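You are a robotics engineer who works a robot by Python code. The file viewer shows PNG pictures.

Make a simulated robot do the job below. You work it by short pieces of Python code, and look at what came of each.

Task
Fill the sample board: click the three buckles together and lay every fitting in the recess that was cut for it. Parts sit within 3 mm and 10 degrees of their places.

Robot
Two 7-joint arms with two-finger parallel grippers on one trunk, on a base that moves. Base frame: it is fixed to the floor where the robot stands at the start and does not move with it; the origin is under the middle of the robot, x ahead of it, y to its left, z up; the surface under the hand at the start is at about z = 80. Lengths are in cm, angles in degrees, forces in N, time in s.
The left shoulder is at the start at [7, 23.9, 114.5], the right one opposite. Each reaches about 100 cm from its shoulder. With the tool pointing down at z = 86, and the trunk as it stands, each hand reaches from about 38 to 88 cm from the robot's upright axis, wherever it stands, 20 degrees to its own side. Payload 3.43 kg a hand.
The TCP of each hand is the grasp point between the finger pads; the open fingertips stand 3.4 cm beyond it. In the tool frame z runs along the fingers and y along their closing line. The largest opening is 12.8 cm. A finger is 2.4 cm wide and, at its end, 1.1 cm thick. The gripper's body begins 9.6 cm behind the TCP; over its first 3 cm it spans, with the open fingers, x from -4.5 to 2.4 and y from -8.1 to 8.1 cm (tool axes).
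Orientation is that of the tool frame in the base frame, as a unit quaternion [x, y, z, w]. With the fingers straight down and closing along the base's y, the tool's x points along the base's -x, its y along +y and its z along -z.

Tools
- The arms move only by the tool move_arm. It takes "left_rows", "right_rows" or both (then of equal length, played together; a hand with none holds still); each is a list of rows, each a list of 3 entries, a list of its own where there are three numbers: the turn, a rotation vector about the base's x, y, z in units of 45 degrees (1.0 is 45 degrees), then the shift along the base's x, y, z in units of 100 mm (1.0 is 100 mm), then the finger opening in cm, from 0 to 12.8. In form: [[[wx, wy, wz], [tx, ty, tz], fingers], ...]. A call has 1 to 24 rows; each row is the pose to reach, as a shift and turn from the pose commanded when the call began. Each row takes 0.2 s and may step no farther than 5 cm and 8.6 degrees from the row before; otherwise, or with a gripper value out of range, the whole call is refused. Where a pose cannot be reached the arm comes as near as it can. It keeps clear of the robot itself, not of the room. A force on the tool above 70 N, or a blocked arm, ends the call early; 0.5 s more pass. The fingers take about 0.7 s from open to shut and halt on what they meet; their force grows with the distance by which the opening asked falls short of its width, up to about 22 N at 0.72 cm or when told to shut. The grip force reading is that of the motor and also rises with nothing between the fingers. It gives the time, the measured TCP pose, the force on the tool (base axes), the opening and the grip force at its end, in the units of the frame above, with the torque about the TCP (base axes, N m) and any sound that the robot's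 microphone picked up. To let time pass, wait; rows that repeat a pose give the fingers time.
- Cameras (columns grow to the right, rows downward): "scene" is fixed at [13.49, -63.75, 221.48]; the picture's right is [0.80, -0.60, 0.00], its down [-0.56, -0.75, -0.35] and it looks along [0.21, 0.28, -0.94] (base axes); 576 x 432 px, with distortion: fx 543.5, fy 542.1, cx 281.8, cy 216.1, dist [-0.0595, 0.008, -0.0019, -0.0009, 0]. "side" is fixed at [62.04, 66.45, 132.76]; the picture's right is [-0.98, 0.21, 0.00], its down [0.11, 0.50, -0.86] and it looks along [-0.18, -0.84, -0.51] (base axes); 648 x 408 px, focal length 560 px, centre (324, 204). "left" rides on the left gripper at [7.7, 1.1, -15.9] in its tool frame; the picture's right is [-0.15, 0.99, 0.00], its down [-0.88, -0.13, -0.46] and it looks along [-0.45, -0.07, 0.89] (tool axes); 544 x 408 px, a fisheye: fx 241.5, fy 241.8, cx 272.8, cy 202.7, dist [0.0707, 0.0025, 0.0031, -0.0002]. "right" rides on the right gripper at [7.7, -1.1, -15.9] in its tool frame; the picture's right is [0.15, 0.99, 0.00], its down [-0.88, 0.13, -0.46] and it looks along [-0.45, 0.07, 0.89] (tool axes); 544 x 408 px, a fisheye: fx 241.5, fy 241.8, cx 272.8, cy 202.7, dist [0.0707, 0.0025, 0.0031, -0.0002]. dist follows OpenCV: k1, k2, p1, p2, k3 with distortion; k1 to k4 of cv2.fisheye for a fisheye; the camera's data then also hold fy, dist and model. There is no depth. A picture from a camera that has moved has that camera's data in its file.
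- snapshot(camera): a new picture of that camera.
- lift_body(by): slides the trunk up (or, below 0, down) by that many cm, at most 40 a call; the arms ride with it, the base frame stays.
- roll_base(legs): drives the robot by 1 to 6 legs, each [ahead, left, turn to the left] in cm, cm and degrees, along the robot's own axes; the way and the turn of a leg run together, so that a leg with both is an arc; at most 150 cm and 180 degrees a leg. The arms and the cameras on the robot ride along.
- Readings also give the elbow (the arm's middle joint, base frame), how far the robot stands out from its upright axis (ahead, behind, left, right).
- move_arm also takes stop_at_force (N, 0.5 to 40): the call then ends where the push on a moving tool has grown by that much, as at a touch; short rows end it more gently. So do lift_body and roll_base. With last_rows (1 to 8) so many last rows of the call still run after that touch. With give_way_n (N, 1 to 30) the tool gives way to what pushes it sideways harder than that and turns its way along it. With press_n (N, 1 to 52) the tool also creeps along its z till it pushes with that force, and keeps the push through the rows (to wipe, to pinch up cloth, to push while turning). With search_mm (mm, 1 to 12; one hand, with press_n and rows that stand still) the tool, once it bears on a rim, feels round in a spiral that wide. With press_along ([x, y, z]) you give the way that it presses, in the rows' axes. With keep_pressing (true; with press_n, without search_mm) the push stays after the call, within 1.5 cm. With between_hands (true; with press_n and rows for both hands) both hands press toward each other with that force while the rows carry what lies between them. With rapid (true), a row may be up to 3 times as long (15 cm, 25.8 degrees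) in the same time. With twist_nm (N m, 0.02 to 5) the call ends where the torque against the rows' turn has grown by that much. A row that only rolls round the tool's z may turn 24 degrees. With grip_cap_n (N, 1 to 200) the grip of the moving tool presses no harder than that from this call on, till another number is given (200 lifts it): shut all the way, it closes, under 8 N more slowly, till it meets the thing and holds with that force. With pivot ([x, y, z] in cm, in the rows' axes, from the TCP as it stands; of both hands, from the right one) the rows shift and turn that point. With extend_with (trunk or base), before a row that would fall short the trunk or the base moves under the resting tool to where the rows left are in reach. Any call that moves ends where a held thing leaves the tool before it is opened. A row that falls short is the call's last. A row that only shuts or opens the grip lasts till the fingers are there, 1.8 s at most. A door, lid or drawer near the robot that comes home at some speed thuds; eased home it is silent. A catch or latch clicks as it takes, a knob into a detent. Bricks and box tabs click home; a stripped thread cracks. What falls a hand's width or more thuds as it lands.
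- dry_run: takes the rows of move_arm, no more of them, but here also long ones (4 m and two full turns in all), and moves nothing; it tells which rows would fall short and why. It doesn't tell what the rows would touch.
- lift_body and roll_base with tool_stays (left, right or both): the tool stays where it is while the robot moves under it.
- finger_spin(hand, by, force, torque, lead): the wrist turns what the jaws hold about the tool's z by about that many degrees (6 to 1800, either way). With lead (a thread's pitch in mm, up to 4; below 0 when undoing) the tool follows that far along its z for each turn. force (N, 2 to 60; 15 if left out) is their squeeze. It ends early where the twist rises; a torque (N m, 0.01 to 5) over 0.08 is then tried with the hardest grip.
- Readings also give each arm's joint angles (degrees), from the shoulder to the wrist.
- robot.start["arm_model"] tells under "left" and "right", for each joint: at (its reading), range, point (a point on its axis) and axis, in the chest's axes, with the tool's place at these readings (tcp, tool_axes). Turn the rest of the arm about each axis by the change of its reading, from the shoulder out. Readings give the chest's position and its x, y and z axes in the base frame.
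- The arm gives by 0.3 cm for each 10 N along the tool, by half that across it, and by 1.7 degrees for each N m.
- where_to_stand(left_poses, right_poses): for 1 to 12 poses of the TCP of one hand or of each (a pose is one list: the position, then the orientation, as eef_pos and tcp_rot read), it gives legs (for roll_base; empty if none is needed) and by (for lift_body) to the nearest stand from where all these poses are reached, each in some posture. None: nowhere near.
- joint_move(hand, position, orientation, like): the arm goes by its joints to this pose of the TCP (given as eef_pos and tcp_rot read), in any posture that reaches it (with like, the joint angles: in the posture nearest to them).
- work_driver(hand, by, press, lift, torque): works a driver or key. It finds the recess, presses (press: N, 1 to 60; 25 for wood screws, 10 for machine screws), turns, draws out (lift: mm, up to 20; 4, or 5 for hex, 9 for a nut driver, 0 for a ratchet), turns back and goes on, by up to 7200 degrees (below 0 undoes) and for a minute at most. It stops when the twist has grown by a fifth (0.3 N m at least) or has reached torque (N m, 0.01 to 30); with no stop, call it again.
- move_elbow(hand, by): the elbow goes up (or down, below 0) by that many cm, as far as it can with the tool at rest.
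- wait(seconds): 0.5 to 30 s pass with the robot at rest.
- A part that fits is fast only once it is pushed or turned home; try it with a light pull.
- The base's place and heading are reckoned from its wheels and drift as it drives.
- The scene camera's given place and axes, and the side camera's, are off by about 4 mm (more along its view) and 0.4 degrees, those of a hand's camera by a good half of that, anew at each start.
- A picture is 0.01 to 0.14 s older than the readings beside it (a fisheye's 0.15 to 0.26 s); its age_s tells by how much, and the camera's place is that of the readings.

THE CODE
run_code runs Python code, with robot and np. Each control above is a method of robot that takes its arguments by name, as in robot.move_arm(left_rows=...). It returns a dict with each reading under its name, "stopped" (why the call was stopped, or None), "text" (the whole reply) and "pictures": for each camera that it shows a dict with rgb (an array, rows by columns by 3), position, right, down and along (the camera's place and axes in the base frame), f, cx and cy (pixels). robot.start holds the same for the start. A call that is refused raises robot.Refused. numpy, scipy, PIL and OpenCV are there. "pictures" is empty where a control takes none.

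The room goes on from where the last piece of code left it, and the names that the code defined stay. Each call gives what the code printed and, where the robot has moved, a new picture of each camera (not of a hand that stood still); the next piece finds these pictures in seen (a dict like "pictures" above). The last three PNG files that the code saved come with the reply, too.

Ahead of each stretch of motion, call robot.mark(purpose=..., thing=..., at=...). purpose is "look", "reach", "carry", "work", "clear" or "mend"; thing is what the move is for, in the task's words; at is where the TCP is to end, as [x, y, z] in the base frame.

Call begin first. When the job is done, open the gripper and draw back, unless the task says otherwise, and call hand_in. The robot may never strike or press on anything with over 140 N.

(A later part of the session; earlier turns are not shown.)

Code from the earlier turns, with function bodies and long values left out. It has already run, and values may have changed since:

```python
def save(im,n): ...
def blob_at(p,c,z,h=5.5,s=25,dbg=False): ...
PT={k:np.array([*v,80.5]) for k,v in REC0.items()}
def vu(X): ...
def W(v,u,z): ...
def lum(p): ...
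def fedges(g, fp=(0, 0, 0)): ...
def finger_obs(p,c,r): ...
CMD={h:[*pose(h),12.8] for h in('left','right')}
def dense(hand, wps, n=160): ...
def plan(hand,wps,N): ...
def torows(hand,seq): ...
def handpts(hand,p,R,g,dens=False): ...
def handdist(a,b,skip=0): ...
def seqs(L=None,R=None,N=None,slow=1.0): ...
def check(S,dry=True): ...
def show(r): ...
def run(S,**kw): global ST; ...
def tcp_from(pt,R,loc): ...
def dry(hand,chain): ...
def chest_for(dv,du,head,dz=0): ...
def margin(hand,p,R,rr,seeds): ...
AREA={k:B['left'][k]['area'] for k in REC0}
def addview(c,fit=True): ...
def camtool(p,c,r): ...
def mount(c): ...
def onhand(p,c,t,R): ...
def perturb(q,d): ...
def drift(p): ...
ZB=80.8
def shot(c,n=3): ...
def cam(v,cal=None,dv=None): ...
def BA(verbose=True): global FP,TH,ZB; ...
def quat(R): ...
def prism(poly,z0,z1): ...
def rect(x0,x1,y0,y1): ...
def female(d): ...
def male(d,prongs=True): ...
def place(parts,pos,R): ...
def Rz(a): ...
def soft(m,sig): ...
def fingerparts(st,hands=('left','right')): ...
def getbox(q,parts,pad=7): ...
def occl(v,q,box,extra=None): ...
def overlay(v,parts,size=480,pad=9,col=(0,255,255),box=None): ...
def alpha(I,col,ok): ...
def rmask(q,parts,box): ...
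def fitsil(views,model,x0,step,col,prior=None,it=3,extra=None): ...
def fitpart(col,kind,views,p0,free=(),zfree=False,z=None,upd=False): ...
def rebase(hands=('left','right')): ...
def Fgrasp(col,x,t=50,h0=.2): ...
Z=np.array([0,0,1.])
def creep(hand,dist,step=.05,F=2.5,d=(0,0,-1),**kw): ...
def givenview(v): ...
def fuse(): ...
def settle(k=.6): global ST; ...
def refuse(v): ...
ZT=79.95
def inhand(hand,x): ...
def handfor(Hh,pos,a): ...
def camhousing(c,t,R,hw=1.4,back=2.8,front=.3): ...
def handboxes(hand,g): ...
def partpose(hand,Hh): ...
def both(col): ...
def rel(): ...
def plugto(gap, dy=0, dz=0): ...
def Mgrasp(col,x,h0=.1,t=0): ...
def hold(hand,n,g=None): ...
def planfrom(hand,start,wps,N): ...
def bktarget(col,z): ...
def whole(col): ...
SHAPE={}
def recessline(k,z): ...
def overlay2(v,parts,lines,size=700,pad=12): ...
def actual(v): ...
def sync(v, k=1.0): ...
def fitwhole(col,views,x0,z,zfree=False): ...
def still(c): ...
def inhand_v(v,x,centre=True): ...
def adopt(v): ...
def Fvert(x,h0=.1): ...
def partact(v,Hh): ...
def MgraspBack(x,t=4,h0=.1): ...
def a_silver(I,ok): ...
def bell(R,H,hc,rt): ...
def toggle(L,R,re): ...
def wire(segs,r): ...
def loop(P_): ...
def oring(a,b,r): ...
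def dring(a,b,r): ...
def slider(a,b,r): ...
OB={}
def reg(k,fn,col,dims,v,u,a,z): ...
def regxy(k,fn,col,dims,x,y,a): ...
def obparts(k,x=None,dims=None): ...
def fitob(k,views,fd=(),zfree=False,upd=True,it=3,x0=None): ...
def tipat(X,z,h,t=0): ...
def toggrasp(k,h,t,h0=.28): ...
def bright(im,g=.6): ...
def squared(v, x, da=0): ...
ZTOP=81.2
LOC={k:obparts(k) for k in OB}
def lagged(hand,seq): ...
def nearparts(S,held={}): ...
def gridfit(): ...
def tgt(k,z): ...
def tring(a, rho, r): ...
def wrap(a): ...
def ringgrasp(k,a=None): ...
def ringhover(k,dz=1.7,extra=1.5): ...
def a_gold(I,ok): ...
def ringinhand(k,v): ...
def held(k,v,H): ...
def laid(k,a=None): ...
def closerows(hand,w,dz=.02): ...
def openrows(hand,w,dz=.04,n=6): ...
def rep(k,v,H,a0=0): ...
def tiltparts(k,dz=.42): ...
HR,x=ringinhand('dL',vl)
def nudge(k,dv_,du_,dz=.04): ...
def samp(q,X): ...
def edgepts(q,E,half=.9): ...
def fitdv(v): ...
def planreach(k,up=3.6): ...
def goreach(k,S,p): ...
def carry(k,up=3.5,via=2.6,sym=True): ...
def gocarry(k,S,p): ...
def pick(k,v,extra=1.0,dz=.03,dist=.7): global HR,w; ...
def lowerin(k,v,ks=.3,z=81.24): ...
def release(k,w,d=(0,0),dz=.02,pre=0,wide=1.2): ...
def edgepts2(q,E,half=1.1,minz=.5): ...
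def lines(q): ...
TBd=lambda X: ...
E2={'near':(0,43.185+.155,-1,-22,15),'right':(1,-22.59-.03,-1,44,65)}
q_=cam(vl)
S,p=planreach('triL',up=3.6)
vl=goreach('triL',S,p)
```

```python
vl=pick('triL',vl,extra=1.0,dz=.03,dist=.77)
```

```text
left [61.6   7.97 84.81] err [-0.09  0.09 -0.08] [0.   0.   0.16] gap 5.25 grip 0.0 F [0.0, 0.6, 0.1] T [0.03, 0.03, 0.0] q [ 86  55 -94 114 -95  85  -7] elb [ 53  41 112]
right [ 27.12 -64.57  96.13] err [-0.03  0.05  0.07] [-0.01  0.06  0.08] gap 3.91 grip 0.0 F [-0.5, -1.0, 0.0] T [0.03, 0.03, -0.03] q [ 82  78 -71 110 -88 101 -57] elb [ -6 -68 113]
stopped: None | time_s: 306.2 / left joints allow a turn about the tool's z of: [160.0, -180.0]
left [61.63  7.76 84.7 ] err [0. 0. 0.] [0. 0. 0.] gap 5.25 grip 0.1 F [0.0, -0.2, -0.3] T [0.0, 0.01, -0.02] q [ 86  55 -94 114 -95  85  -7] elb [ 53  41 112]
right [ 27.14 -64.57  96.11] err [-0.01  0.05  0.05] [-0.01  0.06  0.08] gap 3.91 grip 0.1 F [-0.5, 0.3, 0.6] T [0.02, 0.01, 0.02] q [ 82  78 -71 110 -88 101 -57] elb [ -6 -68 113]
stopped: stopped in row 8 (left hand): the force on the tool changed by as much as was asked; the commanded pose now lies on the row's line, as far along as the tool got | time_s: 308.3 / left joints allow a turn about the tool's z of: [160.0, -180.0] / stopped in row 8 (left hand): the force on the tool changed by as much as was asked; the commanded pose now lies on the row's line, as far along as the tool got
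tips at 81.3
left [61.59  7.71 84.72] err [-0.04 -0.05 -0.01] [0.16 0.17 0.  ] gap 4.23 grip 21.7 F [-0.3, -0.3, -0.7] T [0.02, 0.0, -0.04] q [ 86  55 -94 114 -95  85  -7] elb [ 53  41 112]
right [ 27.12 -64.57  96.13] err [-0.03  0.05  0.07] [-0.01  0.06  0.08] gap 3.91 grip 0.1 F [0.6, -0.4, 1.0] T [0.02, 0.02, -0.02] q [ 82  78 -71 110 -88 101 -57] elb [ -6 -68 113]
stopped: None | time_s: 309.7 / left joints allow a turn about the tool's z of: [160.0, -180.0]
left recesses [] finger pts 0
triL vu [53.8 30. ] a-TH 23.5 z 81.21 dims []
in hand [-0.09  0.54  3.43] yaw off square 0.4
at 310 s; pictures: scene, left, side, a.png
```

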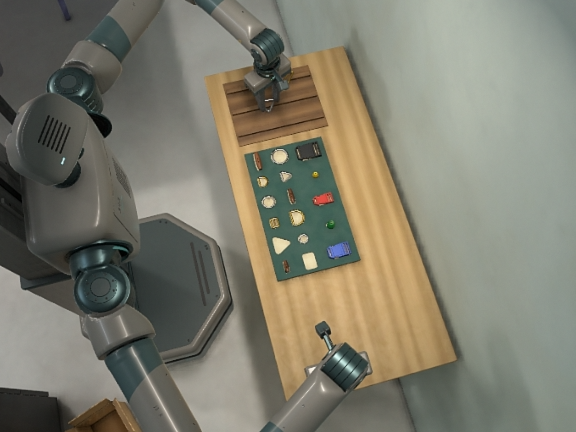

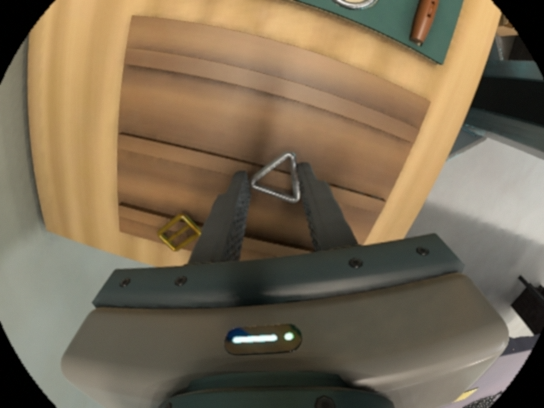

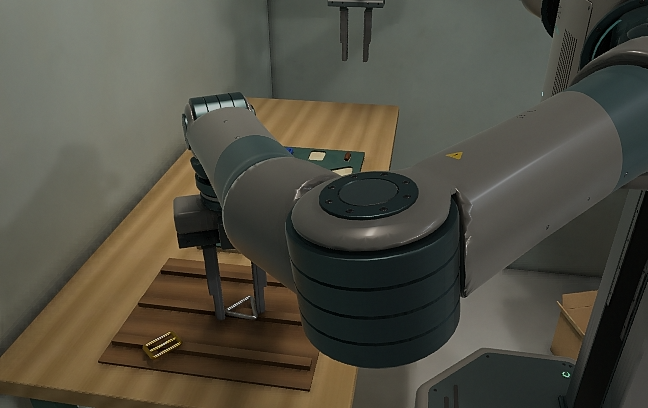

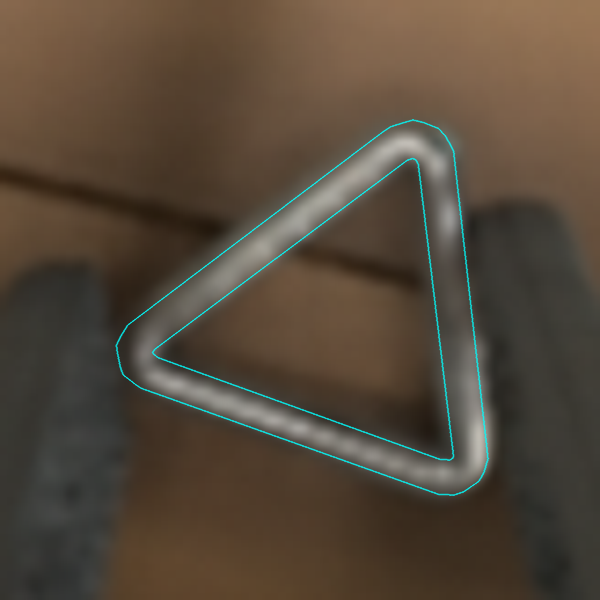

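```python
S,p=carry('triL',up=3.6,via=2.8,sym=False)
vl=gocarry('triL',S,p)
```

```text
left rows 17 max v 61.6 min z 81.72 | hands apart 18.2
every row is in reach
left nearest [('oS', 1.75), ('togS', 2.37), ('togL', 2.82)]
left [ 38.84 -29.56  85.45] err [-0.03  0.13  0.02] [-0.06  0.28 -0.16] gap 4.23 grip 21.7 F [-0.3, -0.1, 0.2] T [0.0, 0.01, 0.0] q [ 86   0 -93 100 -94  87  10] elb [ 54   1 111]
right [ 27.11 -64.61  96.12] err [-0.04 -0.01  0.04] [-0.04 -0.1   0.08] gap 3.91 grip 0.0 F [0.1, 0.7, 0.7] T [0.03, -0.01, -0.01] q [ 83  78 -72 111 -88 101 -57] elb [ -6 -68 114]
stopped: None | time_s: 314.1 / left joints allow a turn about the tool's z of: [180.0, -170.0]
left recesses ['slL'] finger pts 0
{'near': 9, 'right': 18} [ 0.01 -0.03 -0.03  0.02  0.01  0.09]
triL off [-0.07  0.05] z 81.97 yaw -0.1
at 315 s; pictures: scene, left, side, a.png
```

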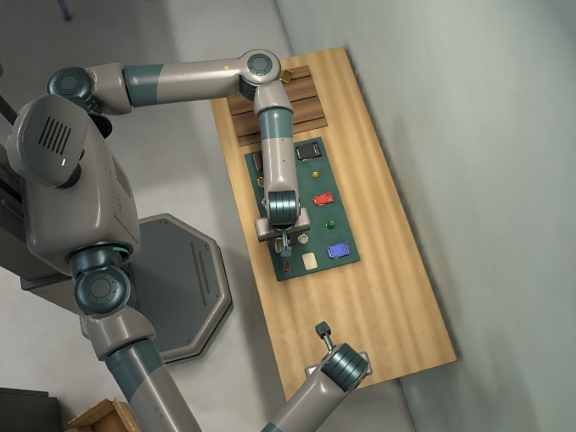

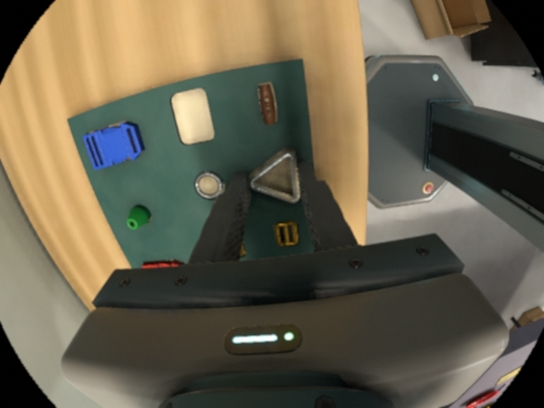

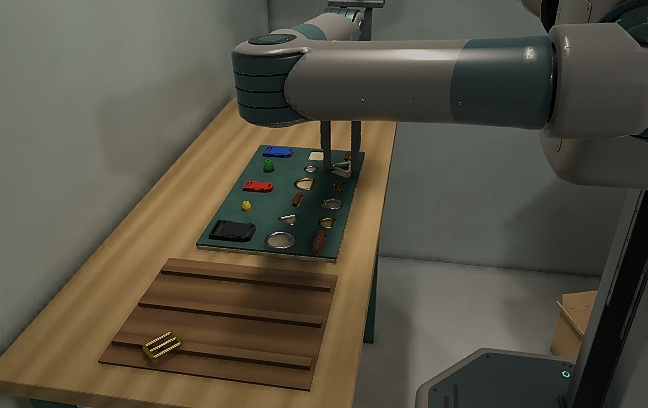

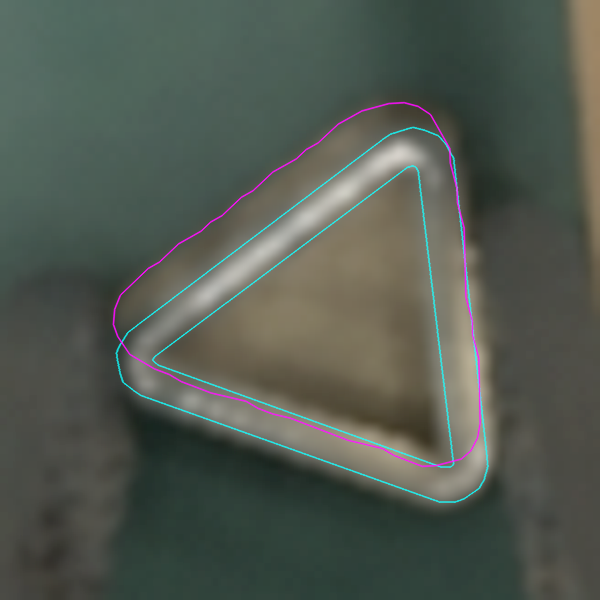

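```python
vl=lowerin('triL',vl,ks=.3,z=81.33)
```

```text
left [ 38.94 -29.8   84.74] err [ 0.07 -0.11 -0.02] [ 0.1  -0.16  0.16] gap 4.23 grip 22.0 F [0.6, -0.2, 0.4] T [-0.01, -0.02, -0.01] q [ 86   0 -94 100 -95  87  11] elb [ 54   1 111]
right [ 27.11 -64.62  96.1 ] err [0.03 0.02 0.  ] [ 0.05 -0.05  0.13] gap 3.91 grip 0.1 F [0.1, -0.1, -0.7] T [0.0, -0.02, -0.01] q [ 83  78 -72 111 -88 101 -57] elb [ -6 -68 114]
stopped: None | time_s: 315.9 / left joints allow a turn about the tool's z of: [180.0, -170.0]
left recesses ['slL'] finger pts 0
{'near': 8, 'right': 19} [-0.1   0.02 -0.01  0.04  0.08  0.1 ]
triL off [-0.04 -0.04] z 81.28 yaw 0.3
at 316 s; pictures: scene, left, side, a.png
```

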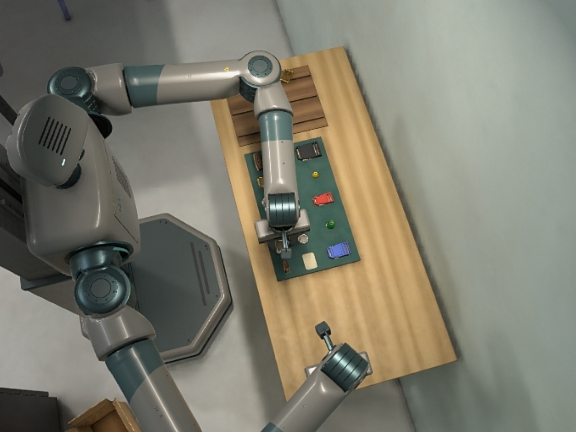

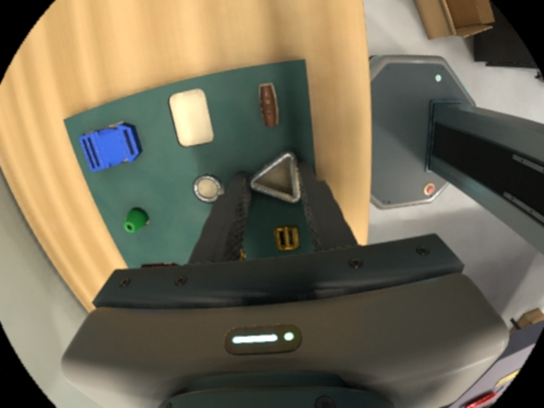

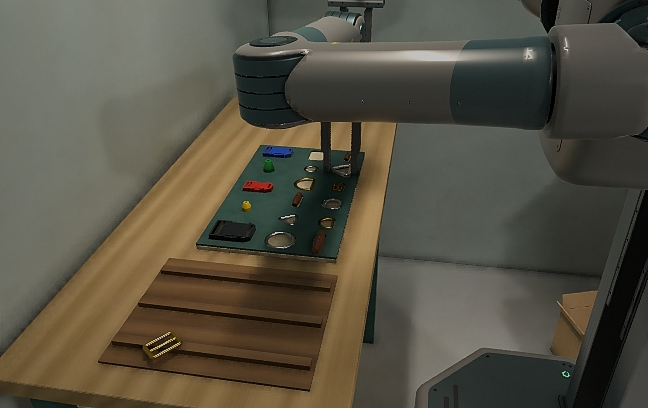

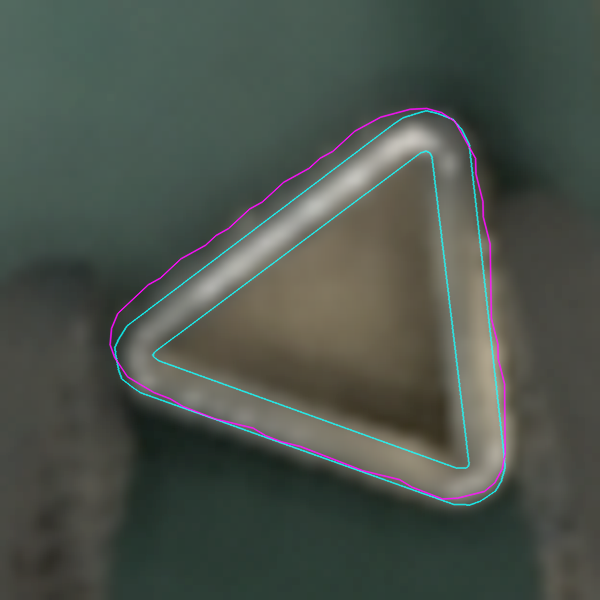

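```python
vl=release('triL',4.23,(0,0),dz=.02,wide=1.1)
```

```text
left [ 38.95 -29.78  84.73] err [ 0.05 -0.07 -0.03] [ 0.02 -0.4   0.06] gap 5.32 grip 0.0 F [0.1, 0.2, -0.5] T [0.01, 0.0, 0.03] q [ 86   0 -94 100 -95  87  11] elb [ 54   1 111]
right [ 27.11 -64.61  96.11] err [0.05 0.05 0.  ] [-0.01  0.04  0.1 ] gap 3.91 grip 0.0 F [0.5, 0.3, -1.2] T [0.01, -0.02, -0.02] q [ 83  78 -72 111 -88 101 -57] elb [ -6 -68 114]
stopped: None | time_s: 318.0 / left joints allow a turn about the tool's z of: [180.0, -170.0]
left recesses ['slL'] finger pts 7
at 319 s; pictures: scene, left, side, a.png
```

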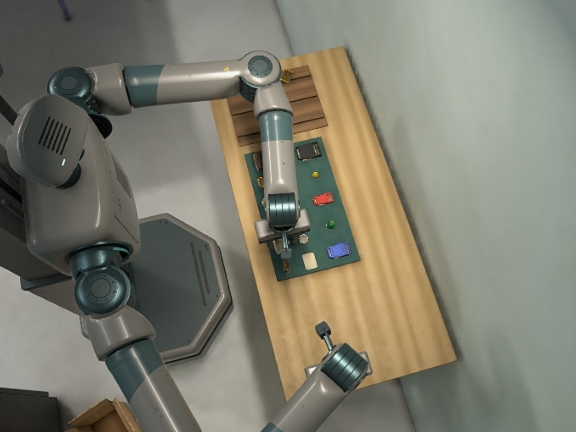

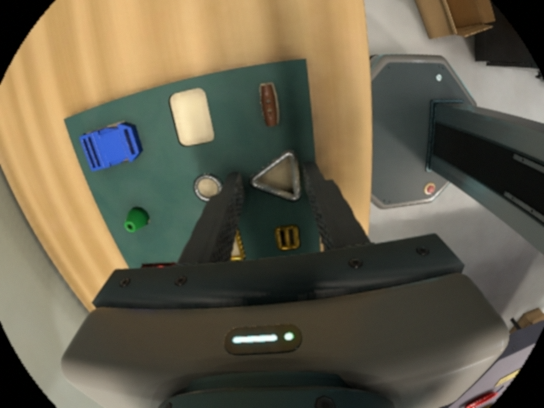

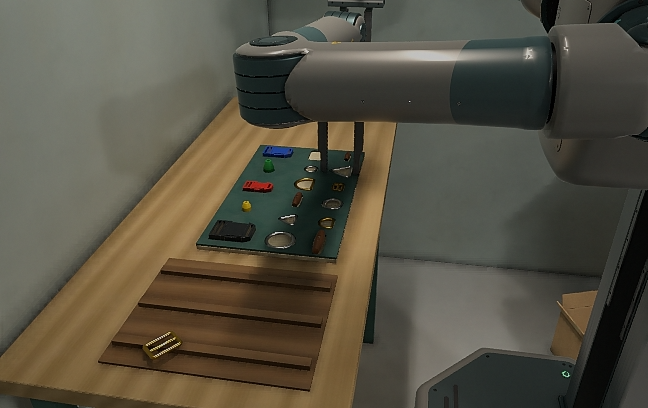

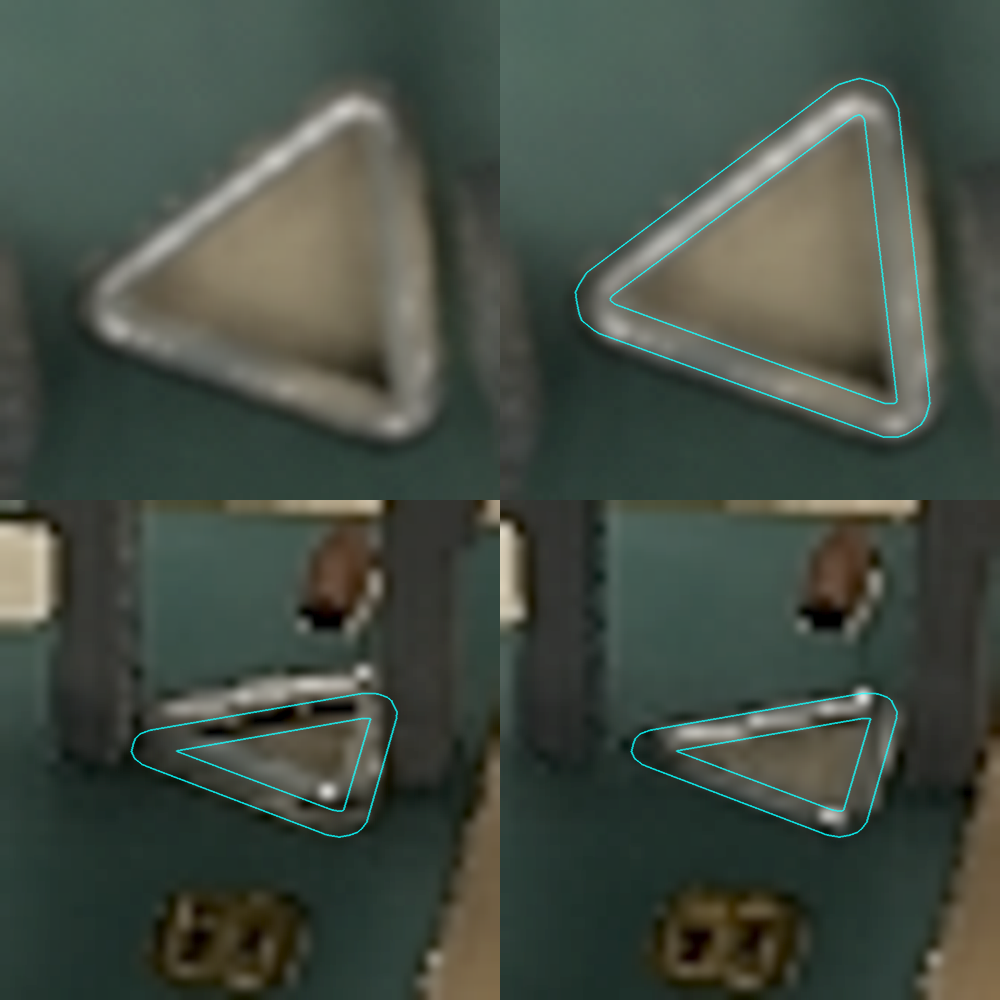

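```python
S,p=planreach('slL',up=3.8)
vl=goreach('slL',S,p); print(ringgrasp('slL')); print(SHAPE['slL'].min(0),SHAPE['slL'].max(0))
```

```text
left rows 19 max v 69.0 min z 81.79 | hands apart 18.3
every row is in reach
left nearest [('triL', 0.73), ('oS', 0.85), ('slL', 1.7)]
left [71.71 12.19 86.28] err [-0.08 -0.09 -0.01] [-0.03  0.11 -0.06] gap 4.41 grip 0.0 F [0.9, 0.3, 0.2] T [0.01, -0.01, -0.02] q [ 86  55 -91  95 -93  86 -87] elb [ 53  41 113]
right [ 27.12 -64.58  96.12] err [0.08 0.08 0.01] [-0.01  0.04  0.09] gap 3.91 grip 0.1 F [-0.5, 0.8, -0.7] T [0.0, 0.02, -0.01] q [ 82  78 -72 111 -88 100 -57] elb [ -6 -68 114]
stopped: None | time_s: 322.8 / left joints allow a turn about the tool's z of: [80.0, -260.0]
left recesses [] finger pts 0
[0. 0. 0. 0. 0. 0.]
slL vu [62.12 38.22] a-TH -38.5 z 81.19 dims []
(array([71.86004006, 12.47513461]), np.float64(-150.21014249135374), 2.8772365975622436)
[-1.65756691 -2.22341796] [1.65674813 2.20908505]
at 323 s; pictures: scene, left, side, a.png
```

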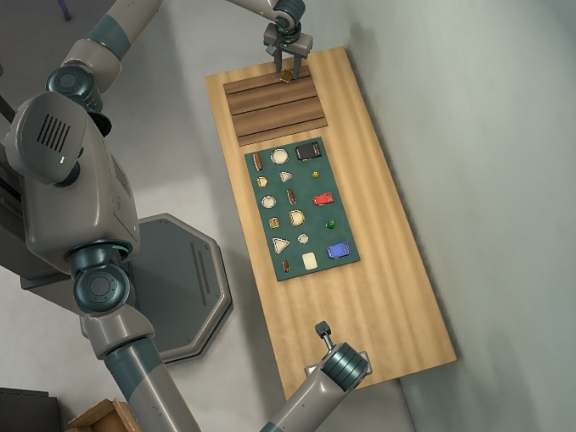

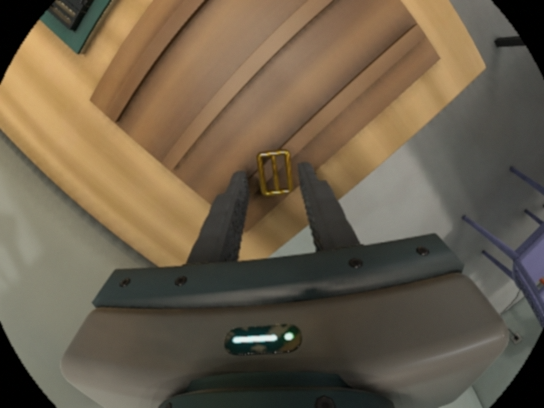

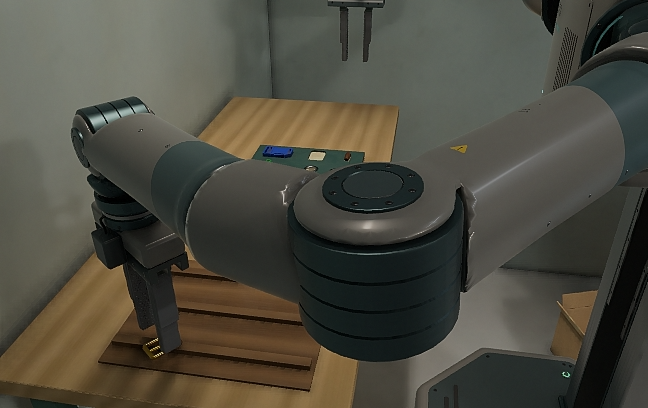

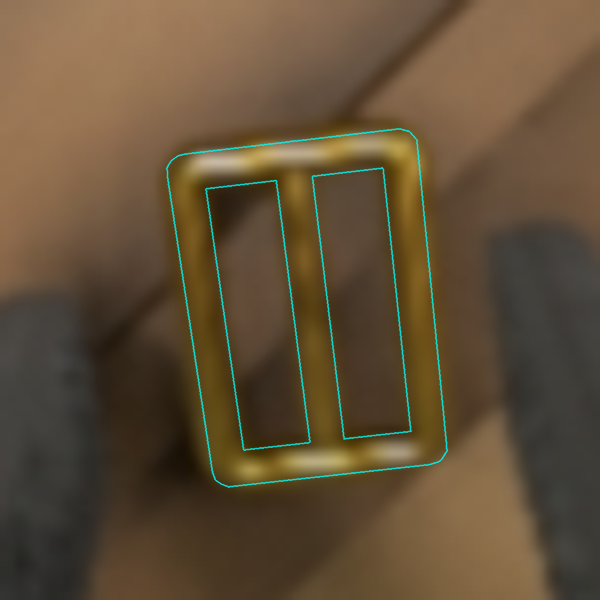

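```python
OB['slL']['dims'][0]=2.96
vl=pick('slL',vl,extra=.95,dz=.03,dist=.7)
```

```text
left [71.7  12.6  84.79] err [-0.16  0.12 -0.1 ] [-0.03  0.11  0.12] gap 3.94 grip 0.0 F [1.3, -1.2, -0.7] T [-0.04, -0.03, -0.01] q [ 85  55 -91  95 -93  85 -88] elb [ 53  41 112]
right [ 27.12 -64.59  96.12] err [ 0.08  0.03 -0.  ] [0.02 0.02 0.09] gap 3.91 grip 0.0 F [-0.1, 0.1, 0.1] T [0.02, 0.03, 0.01] q [ 82  78 -72 111 -88 100 -57] elb [ -6 -68 114]
stopped: None | time_s: 324.4 / left joints allow a turn about the tool's z of: [80.0, -260.0]
left [71.71 12.66 84.56] err [0. 0. 0.] [0. 0. 0.] gap 3.94 grip 0.1 F [-0.3, 0.1, 0.4] T [0.01, 0.01, 0.02] q [ 85  55 -91  95 -94  85 -88] elb [ 53  41 112]
right [ 27.13 -64.59  96.11] err [ 0.09  0.03 -0.01] [ 0.02  0.02 -0.07] gap 3.91 grip 0.1 F [0.7, 0.5, 0.0] T [0.0, 0.01, -0.02] q [ 82  78 -72 111 -88 100 -57] elb [ -6 -68 114]
stopped: stopped in row 6 (left hand): the force on the tool changed by as much as was asked; the commanded pose now lies on the row's line, as far along as the tool got | time_s: 326.2 / left joints allow a turn about the tool's z of: [80.0, -260.0] / stopped in row 6 (left hand): the force on the tool changed by as much as was asked; the commanded pose now lies on the row's line, as far along as the tool got
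tips at 81.16
left [71.67 12.65 84.59] err [-0.04 -0.01  0.  ] [-0.08 -0.14  0.  ] gap 2.93 grip 21.8 F [-0.3, -0.4, -0.9] T [0.0, 0.0, 0.02] q [ 85  56 -91  95 -94  84 -88] elb [ 53  41 112]
right [ 27.12 -64.59  96.12] err [ 0.08  0.03 -0.  ] [0.02 0.02 0.09] gap 3.91 grip 0.0 F [-0.3, -0.1, 0.1] T [0.01, -0.02, 0.0] q [ 82  78 -72 111 -88 100 -57] elb [ -6 -68 114]
stopped: None | time_s: 327.7 / left joints allow a turn about the tool's z of: [80.0, -260.0]
left recesses [] finger pts 0
slL vu [61.89 38.29] a-TH -38.5 z 81.21 dims []
in hand [0.05 0.01 3.43] yaw off square 0.1
at 328 s; pictures: scene, left, side, a.png
```

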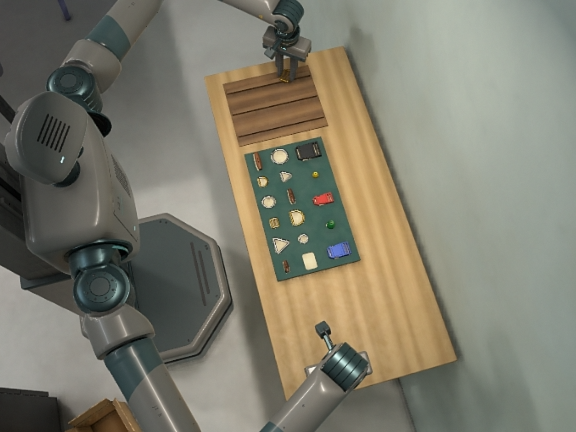

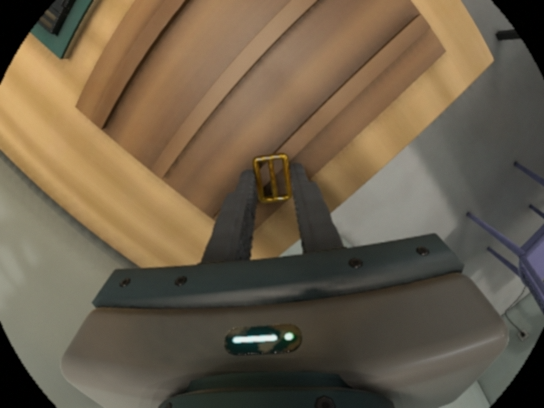

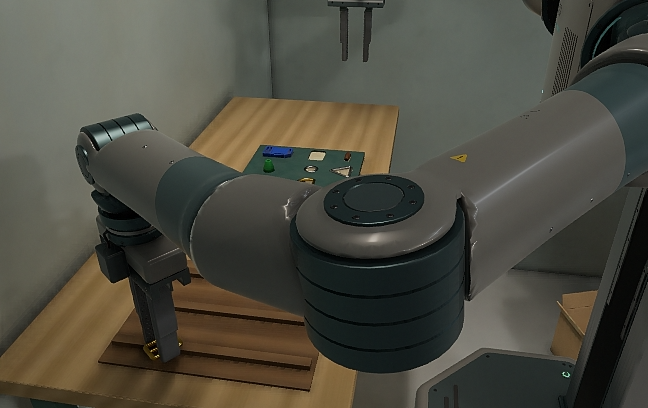

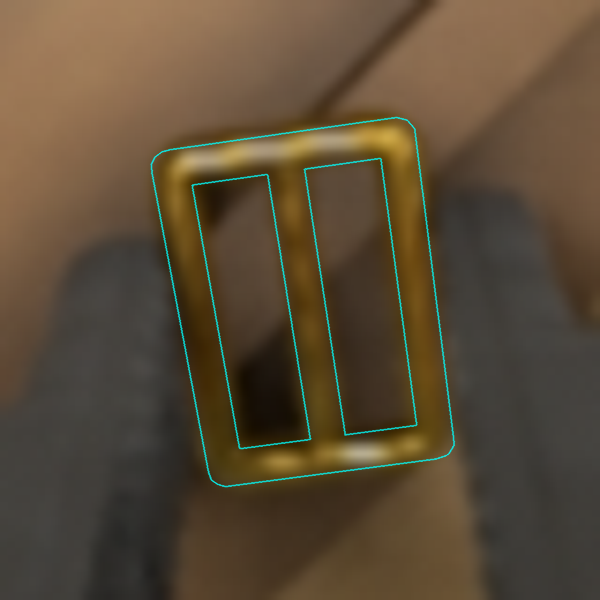

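```python
S,p=carry('slL',up=4.2,via=3.2)
```

```text
left rows 21 max v 68.7 min z 81.66 | hands apart 12.6
every row is in reach
left nearest [('blue', 2.72), ('bellS', 3.23), ('togM', 3.28)]
at 328 s; pictures: scene, side
```

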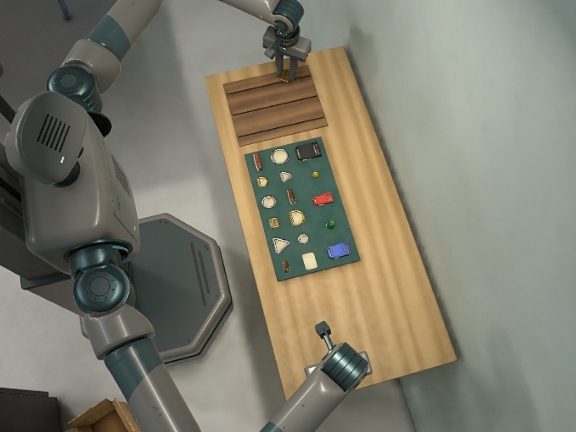

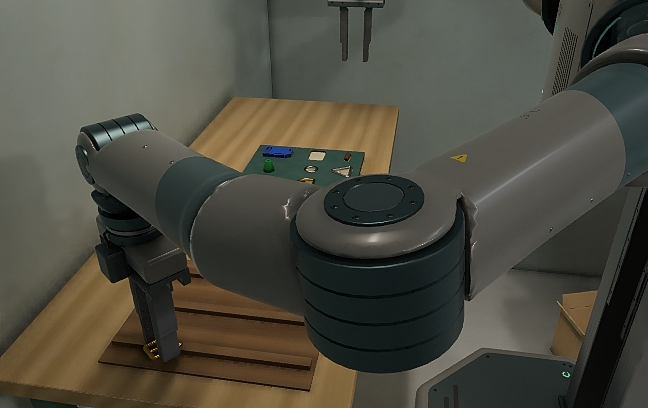

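```python
vl=gocarry('slL',S,p)
```

```text
left [ 42.14 -37.75  85.31] err [ 0.09 -0.05 -0.12] [ 0.1  -0.16 -0.1 ] gap 2.93 grip 21.5 F [-0.2, 0.1, 0.5] T [-0.03, -0.01, 0.01] q [ 85  -9 -92  80 -95  88  -1] elb [ 50  -5 110]
right [ 27.08 -64.57  96.05] err [ 0.04  0.04 -0.08] [ 0.07 -0.24  0.09] gap 3.91 grip 0.1 F [-0.4, -0.1, 0.3] T [-0.02, 0.01, 0.01] q [ 83  78 -72 111 -88 100 -57] elb [ -6 -67 114]
stopped: None | time_s: 332.9 / left joints allow a turn about the tool's z of: [170.0, -170.0]
left recesses [] finger pts 0
{'near': 11, 'right': 16} [ 0.06  0.21  0.02  0.04 -0.03 -0.03]
slL off [0.03 0.27] z 81.90 yaw -0.1
at 333 s; pictures: scene, left, side, a.png
```

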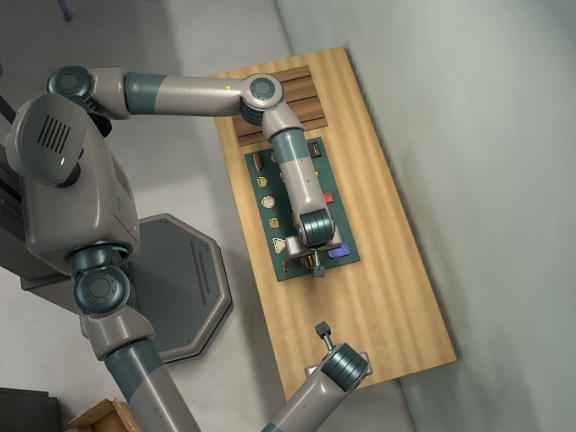

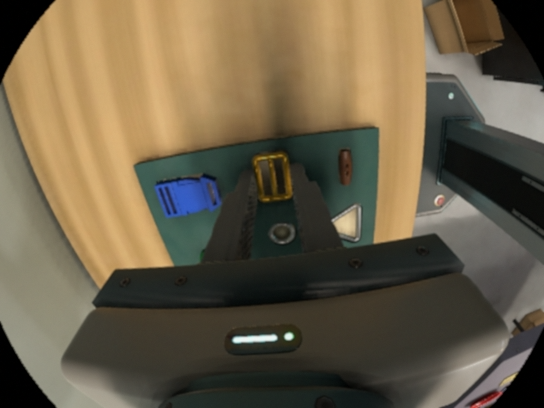

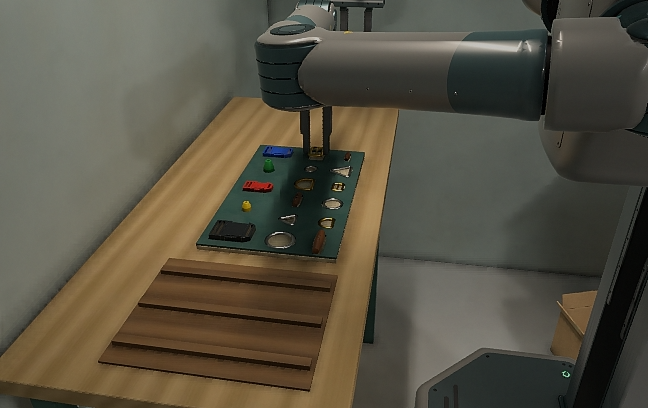

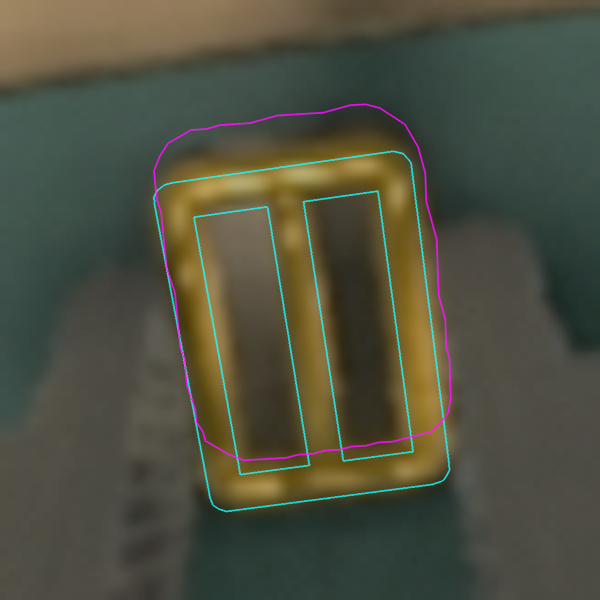

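```python
cp=cam(vl)['position']; tn=(-22.62-vu(cp[:2])[1])/(cp[2]-ZT); print(tn)
E2['right']=(1,-22.62-1.25*tn,-1,44,65)
print(np.round(fitdv(vl),2),vl['edges']); rep('slL',vl,HR)
save(np.concatenate([bright(overlay2(vl,held('slL',vl,HR),[recessline('slL',ZTOP)],600),.7),bright(overlay(vl,LOC['oS'],600),.7),bright(overlay(vl,LOC['togS'],600),.7)],1),'b.png')
```

```text
0.19742412809926485
[-0.03 -0.01  0.    0.    0.03 -0.01] {'near': 11, 'right': 18}
slL off [0.03 0.03] z 81.89 yaw -0.1
at 333 s; pictures: b.png
```

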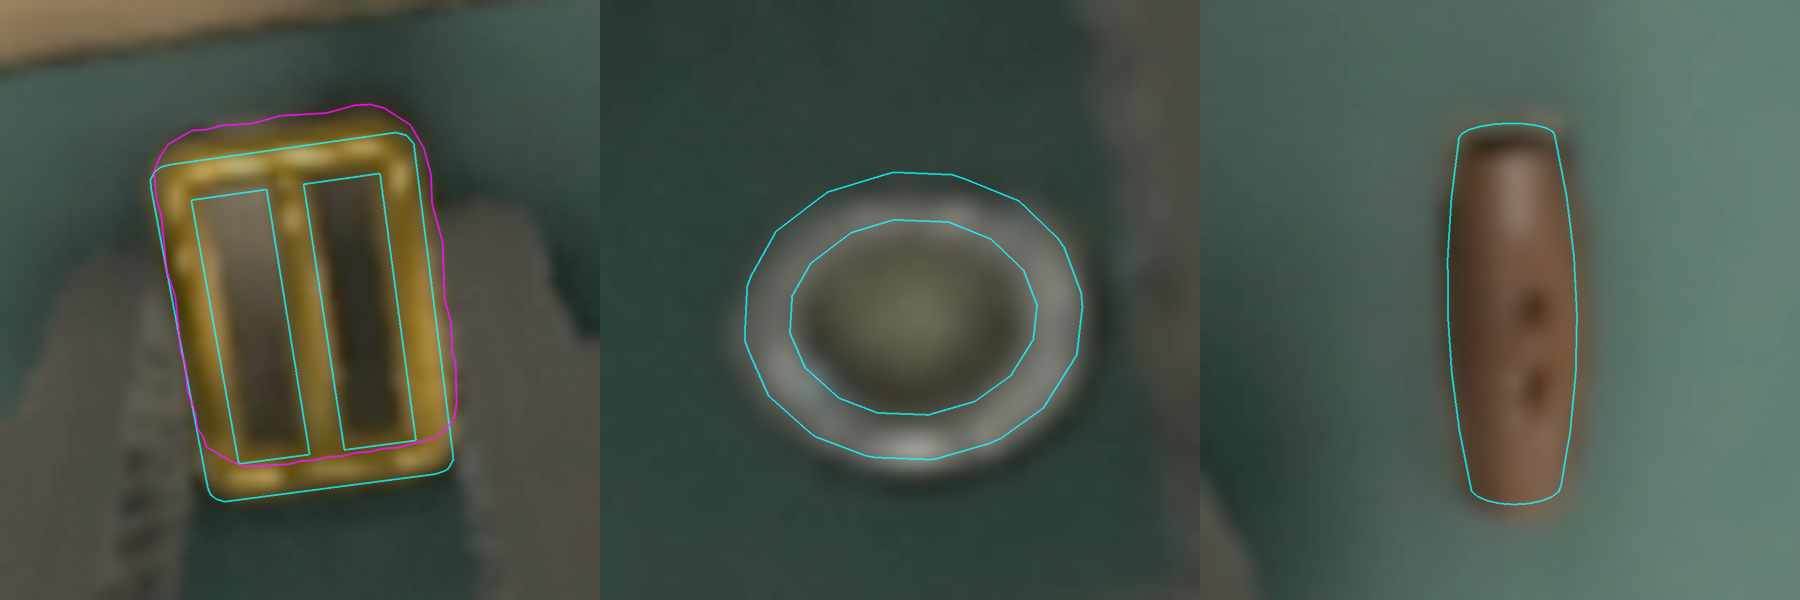

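```python
HR[0][0]+=.03
vl=lowerin('slL',vl,ks=0,z=81.36)
```

```text
left [ 41.97 -37.8   84.96] err [-0.09 -0.13  0.17] [ 0.1  -0.16 -0.1 ] gap 2.93 grip 21.6 F [-0.8, -0.2, -1.2] T [-0.02, 0.01, 0.01] q [ 84  -9 -92  80 -96  88  -2] elb [ 51  -5 110]
right [ 27.09 -64.57  96.05] err [ 0.01  0.05 -0.01] [0.03 0.02 0.13] gap 3.91 grip 0.1 F [0.0, 0.1, -1.0] T [-0.03, -0.02, 0.02] q [ 83  78 -72 111 -88 100 -57] elb [ -6 -67 114]
stopped: None | time_s: 334.4 / left joints allow a turn about the tool's z of: [170.0, -180.0]
left recesses [] finger pts 0
{'near': 10, 'right': 18} [ 0.02 -0.05 -0.03 -0.05 -0.04  0.02]
slL off [ 0.03 -0.17] z 81.54 yaw -0.1
at 335 s; pictures: scene, left, side, a.png
```

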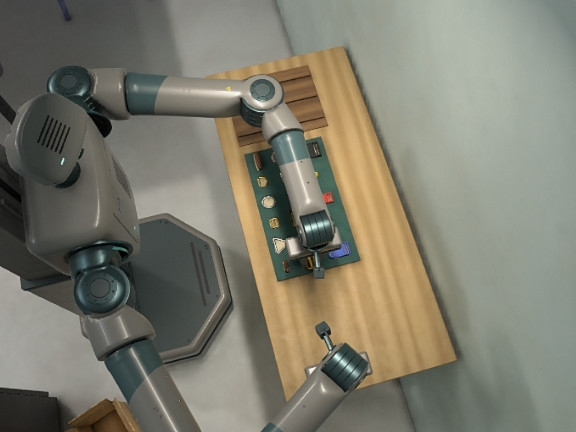

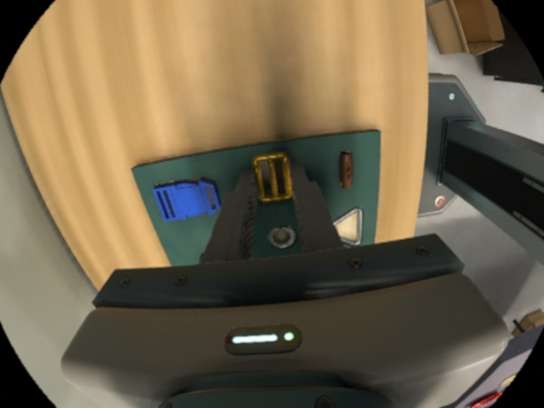

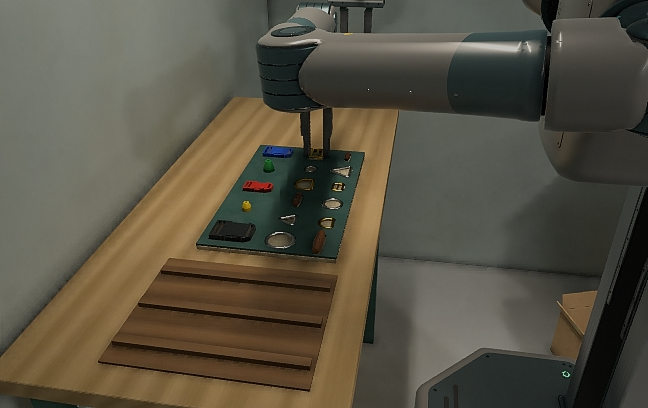

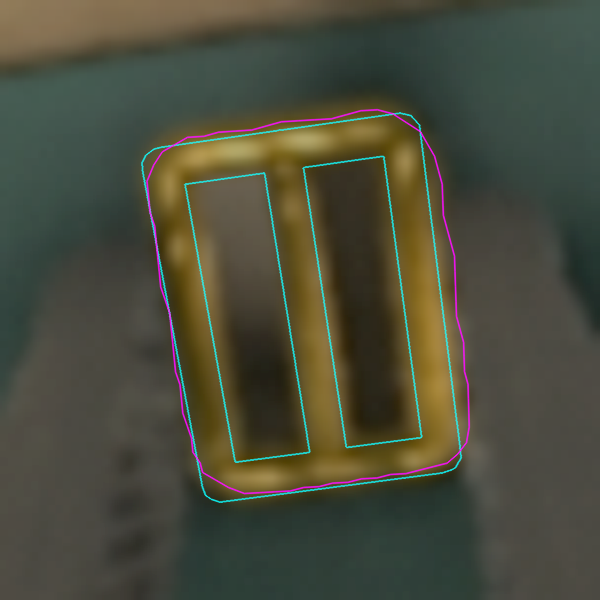

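```python
vl=nudge('slL',-.02,.14,dz=-.2)
save(bright(overlay2(vl,held('slL',vl,HR),[recessline('slL',ZTOP)],600),.7),'a.png')
```

```text
left [ 42.17 -37.77  84.58] err [ 0.12 -0.17 -0.14] [ 0.02 -0.08 -0.05] gap 2.93 grip 21.6 F [0.0, -0.7, -0.8] T [0.0, 0.0, 0.01] q [ 84  -9 -92  80 -96  88  -1] elb [ 51  -5 110]
right [ 27.09 -64.56  96.05] err [-0.01  0.06  0.01] [0.03 0.02 0.1 ] gap 3.91 grip 0.0 F [-0.2, 0.0, -0.1] T [-0.01, 0.0, 0.03] q [ 83  78 -72 111 -88 100 -57] elb [ -6 -67 114]
stopped: None | time_s: 335.5 / left joints allow a turn about the tool's z of: [170.0, -180.0]
left recesses [] finger pts 0
[-0.11  0.07  0.05  0.05  0.09  0.06]
slL off [-0.    0.01] z 81.25 yaw -0.1
at 336 s; pictures: scene, side, a.png
```

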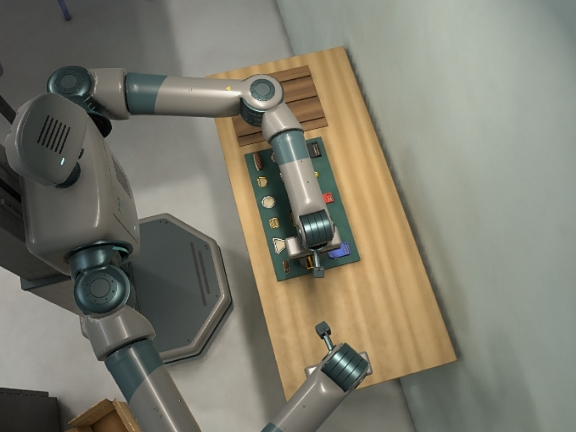

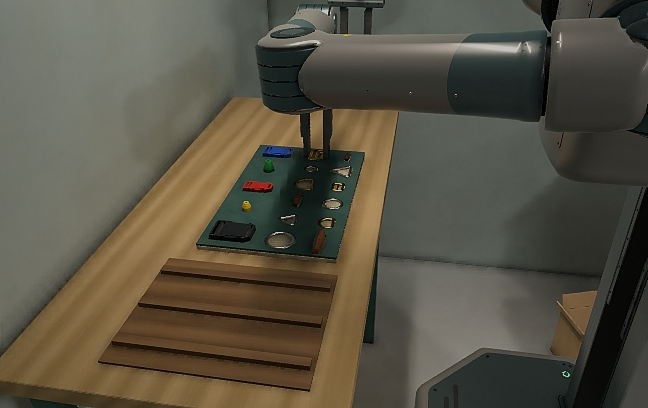

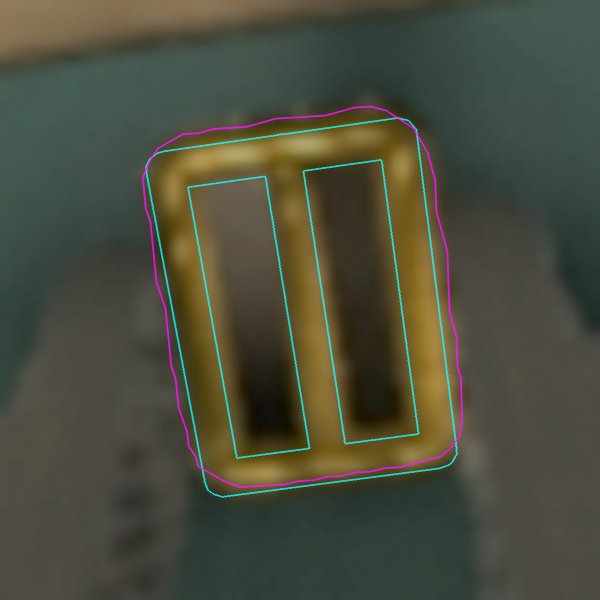

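```python
vl=release('slL',2.93,(0,0),dz=.04,wide=1.2)
```

```text
left [ 42.16 -37.67  84.72] err [0.04 0.01 0.02] [-0.11  0.57 -0.01] gap 4.11 grip 0.1 F [0.3, 0.5, -1.0] T [-0.02, -0.01, -0.03] q [ 84  -8 -92  80 -96  88  -2] elb [ 51  -5 110]
right [ 27.09 -64.56  96.05] err [-0.02  0.06  0.02] [0.03 0.02 0.08] gap 3.91 grip 0.0 F [-0.2, -0.3, 0.6] T [-0.01, -0.02, -0.02] q [ 83  78 -72 111 -88 100 -57] elb [ -6 -67 114]
stopped: None | time_s: 337.4 / left joints allow a turn about the tool's z of: [170.0, -180.0]
left recesses [] finger pts 0
at 338 s; pictures: scene, left, side, a.png
```

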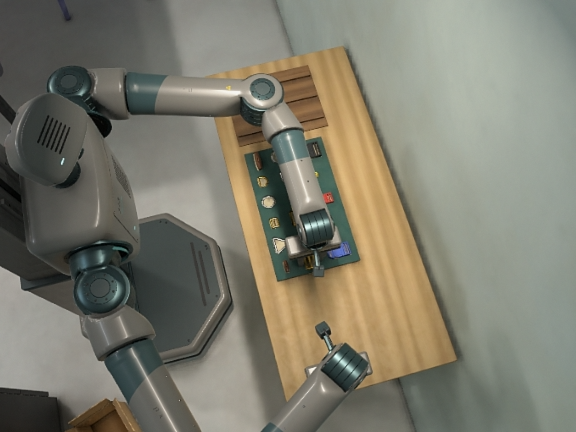

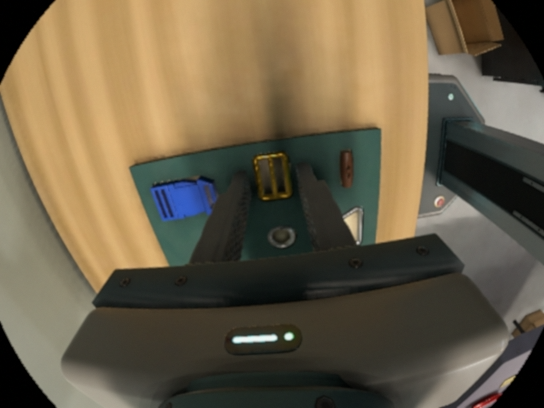

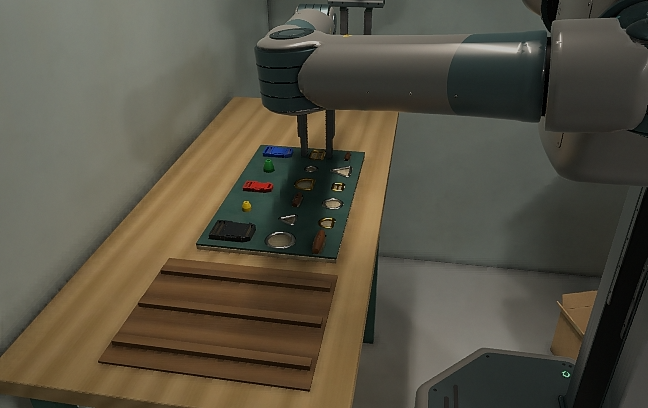

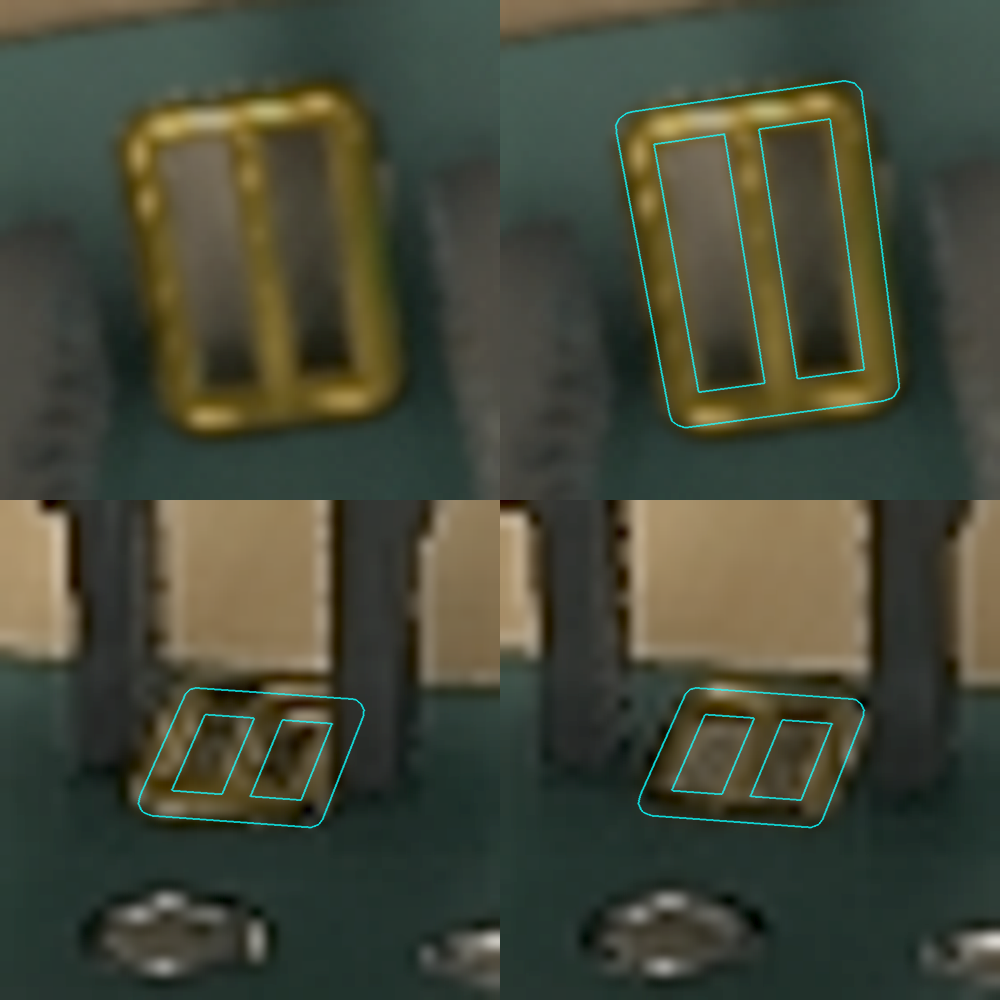

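```python
pl,Rl,gl=CMD['left']; pend=W(43,2,103)
S=seqs(L=[(pl+5*Z,Rl,gl),(pend,Rl,6.0)]); check(S); nearparts(S)
```

```text
left rows 12 max v 59.9 min z 81.79 | hands apart 12.1
every row is in reach
left nearest [('slL', 0.83), ('blue', 2.1), ('togS', 2.81)]
at 338 s; pictures: scene, side
```

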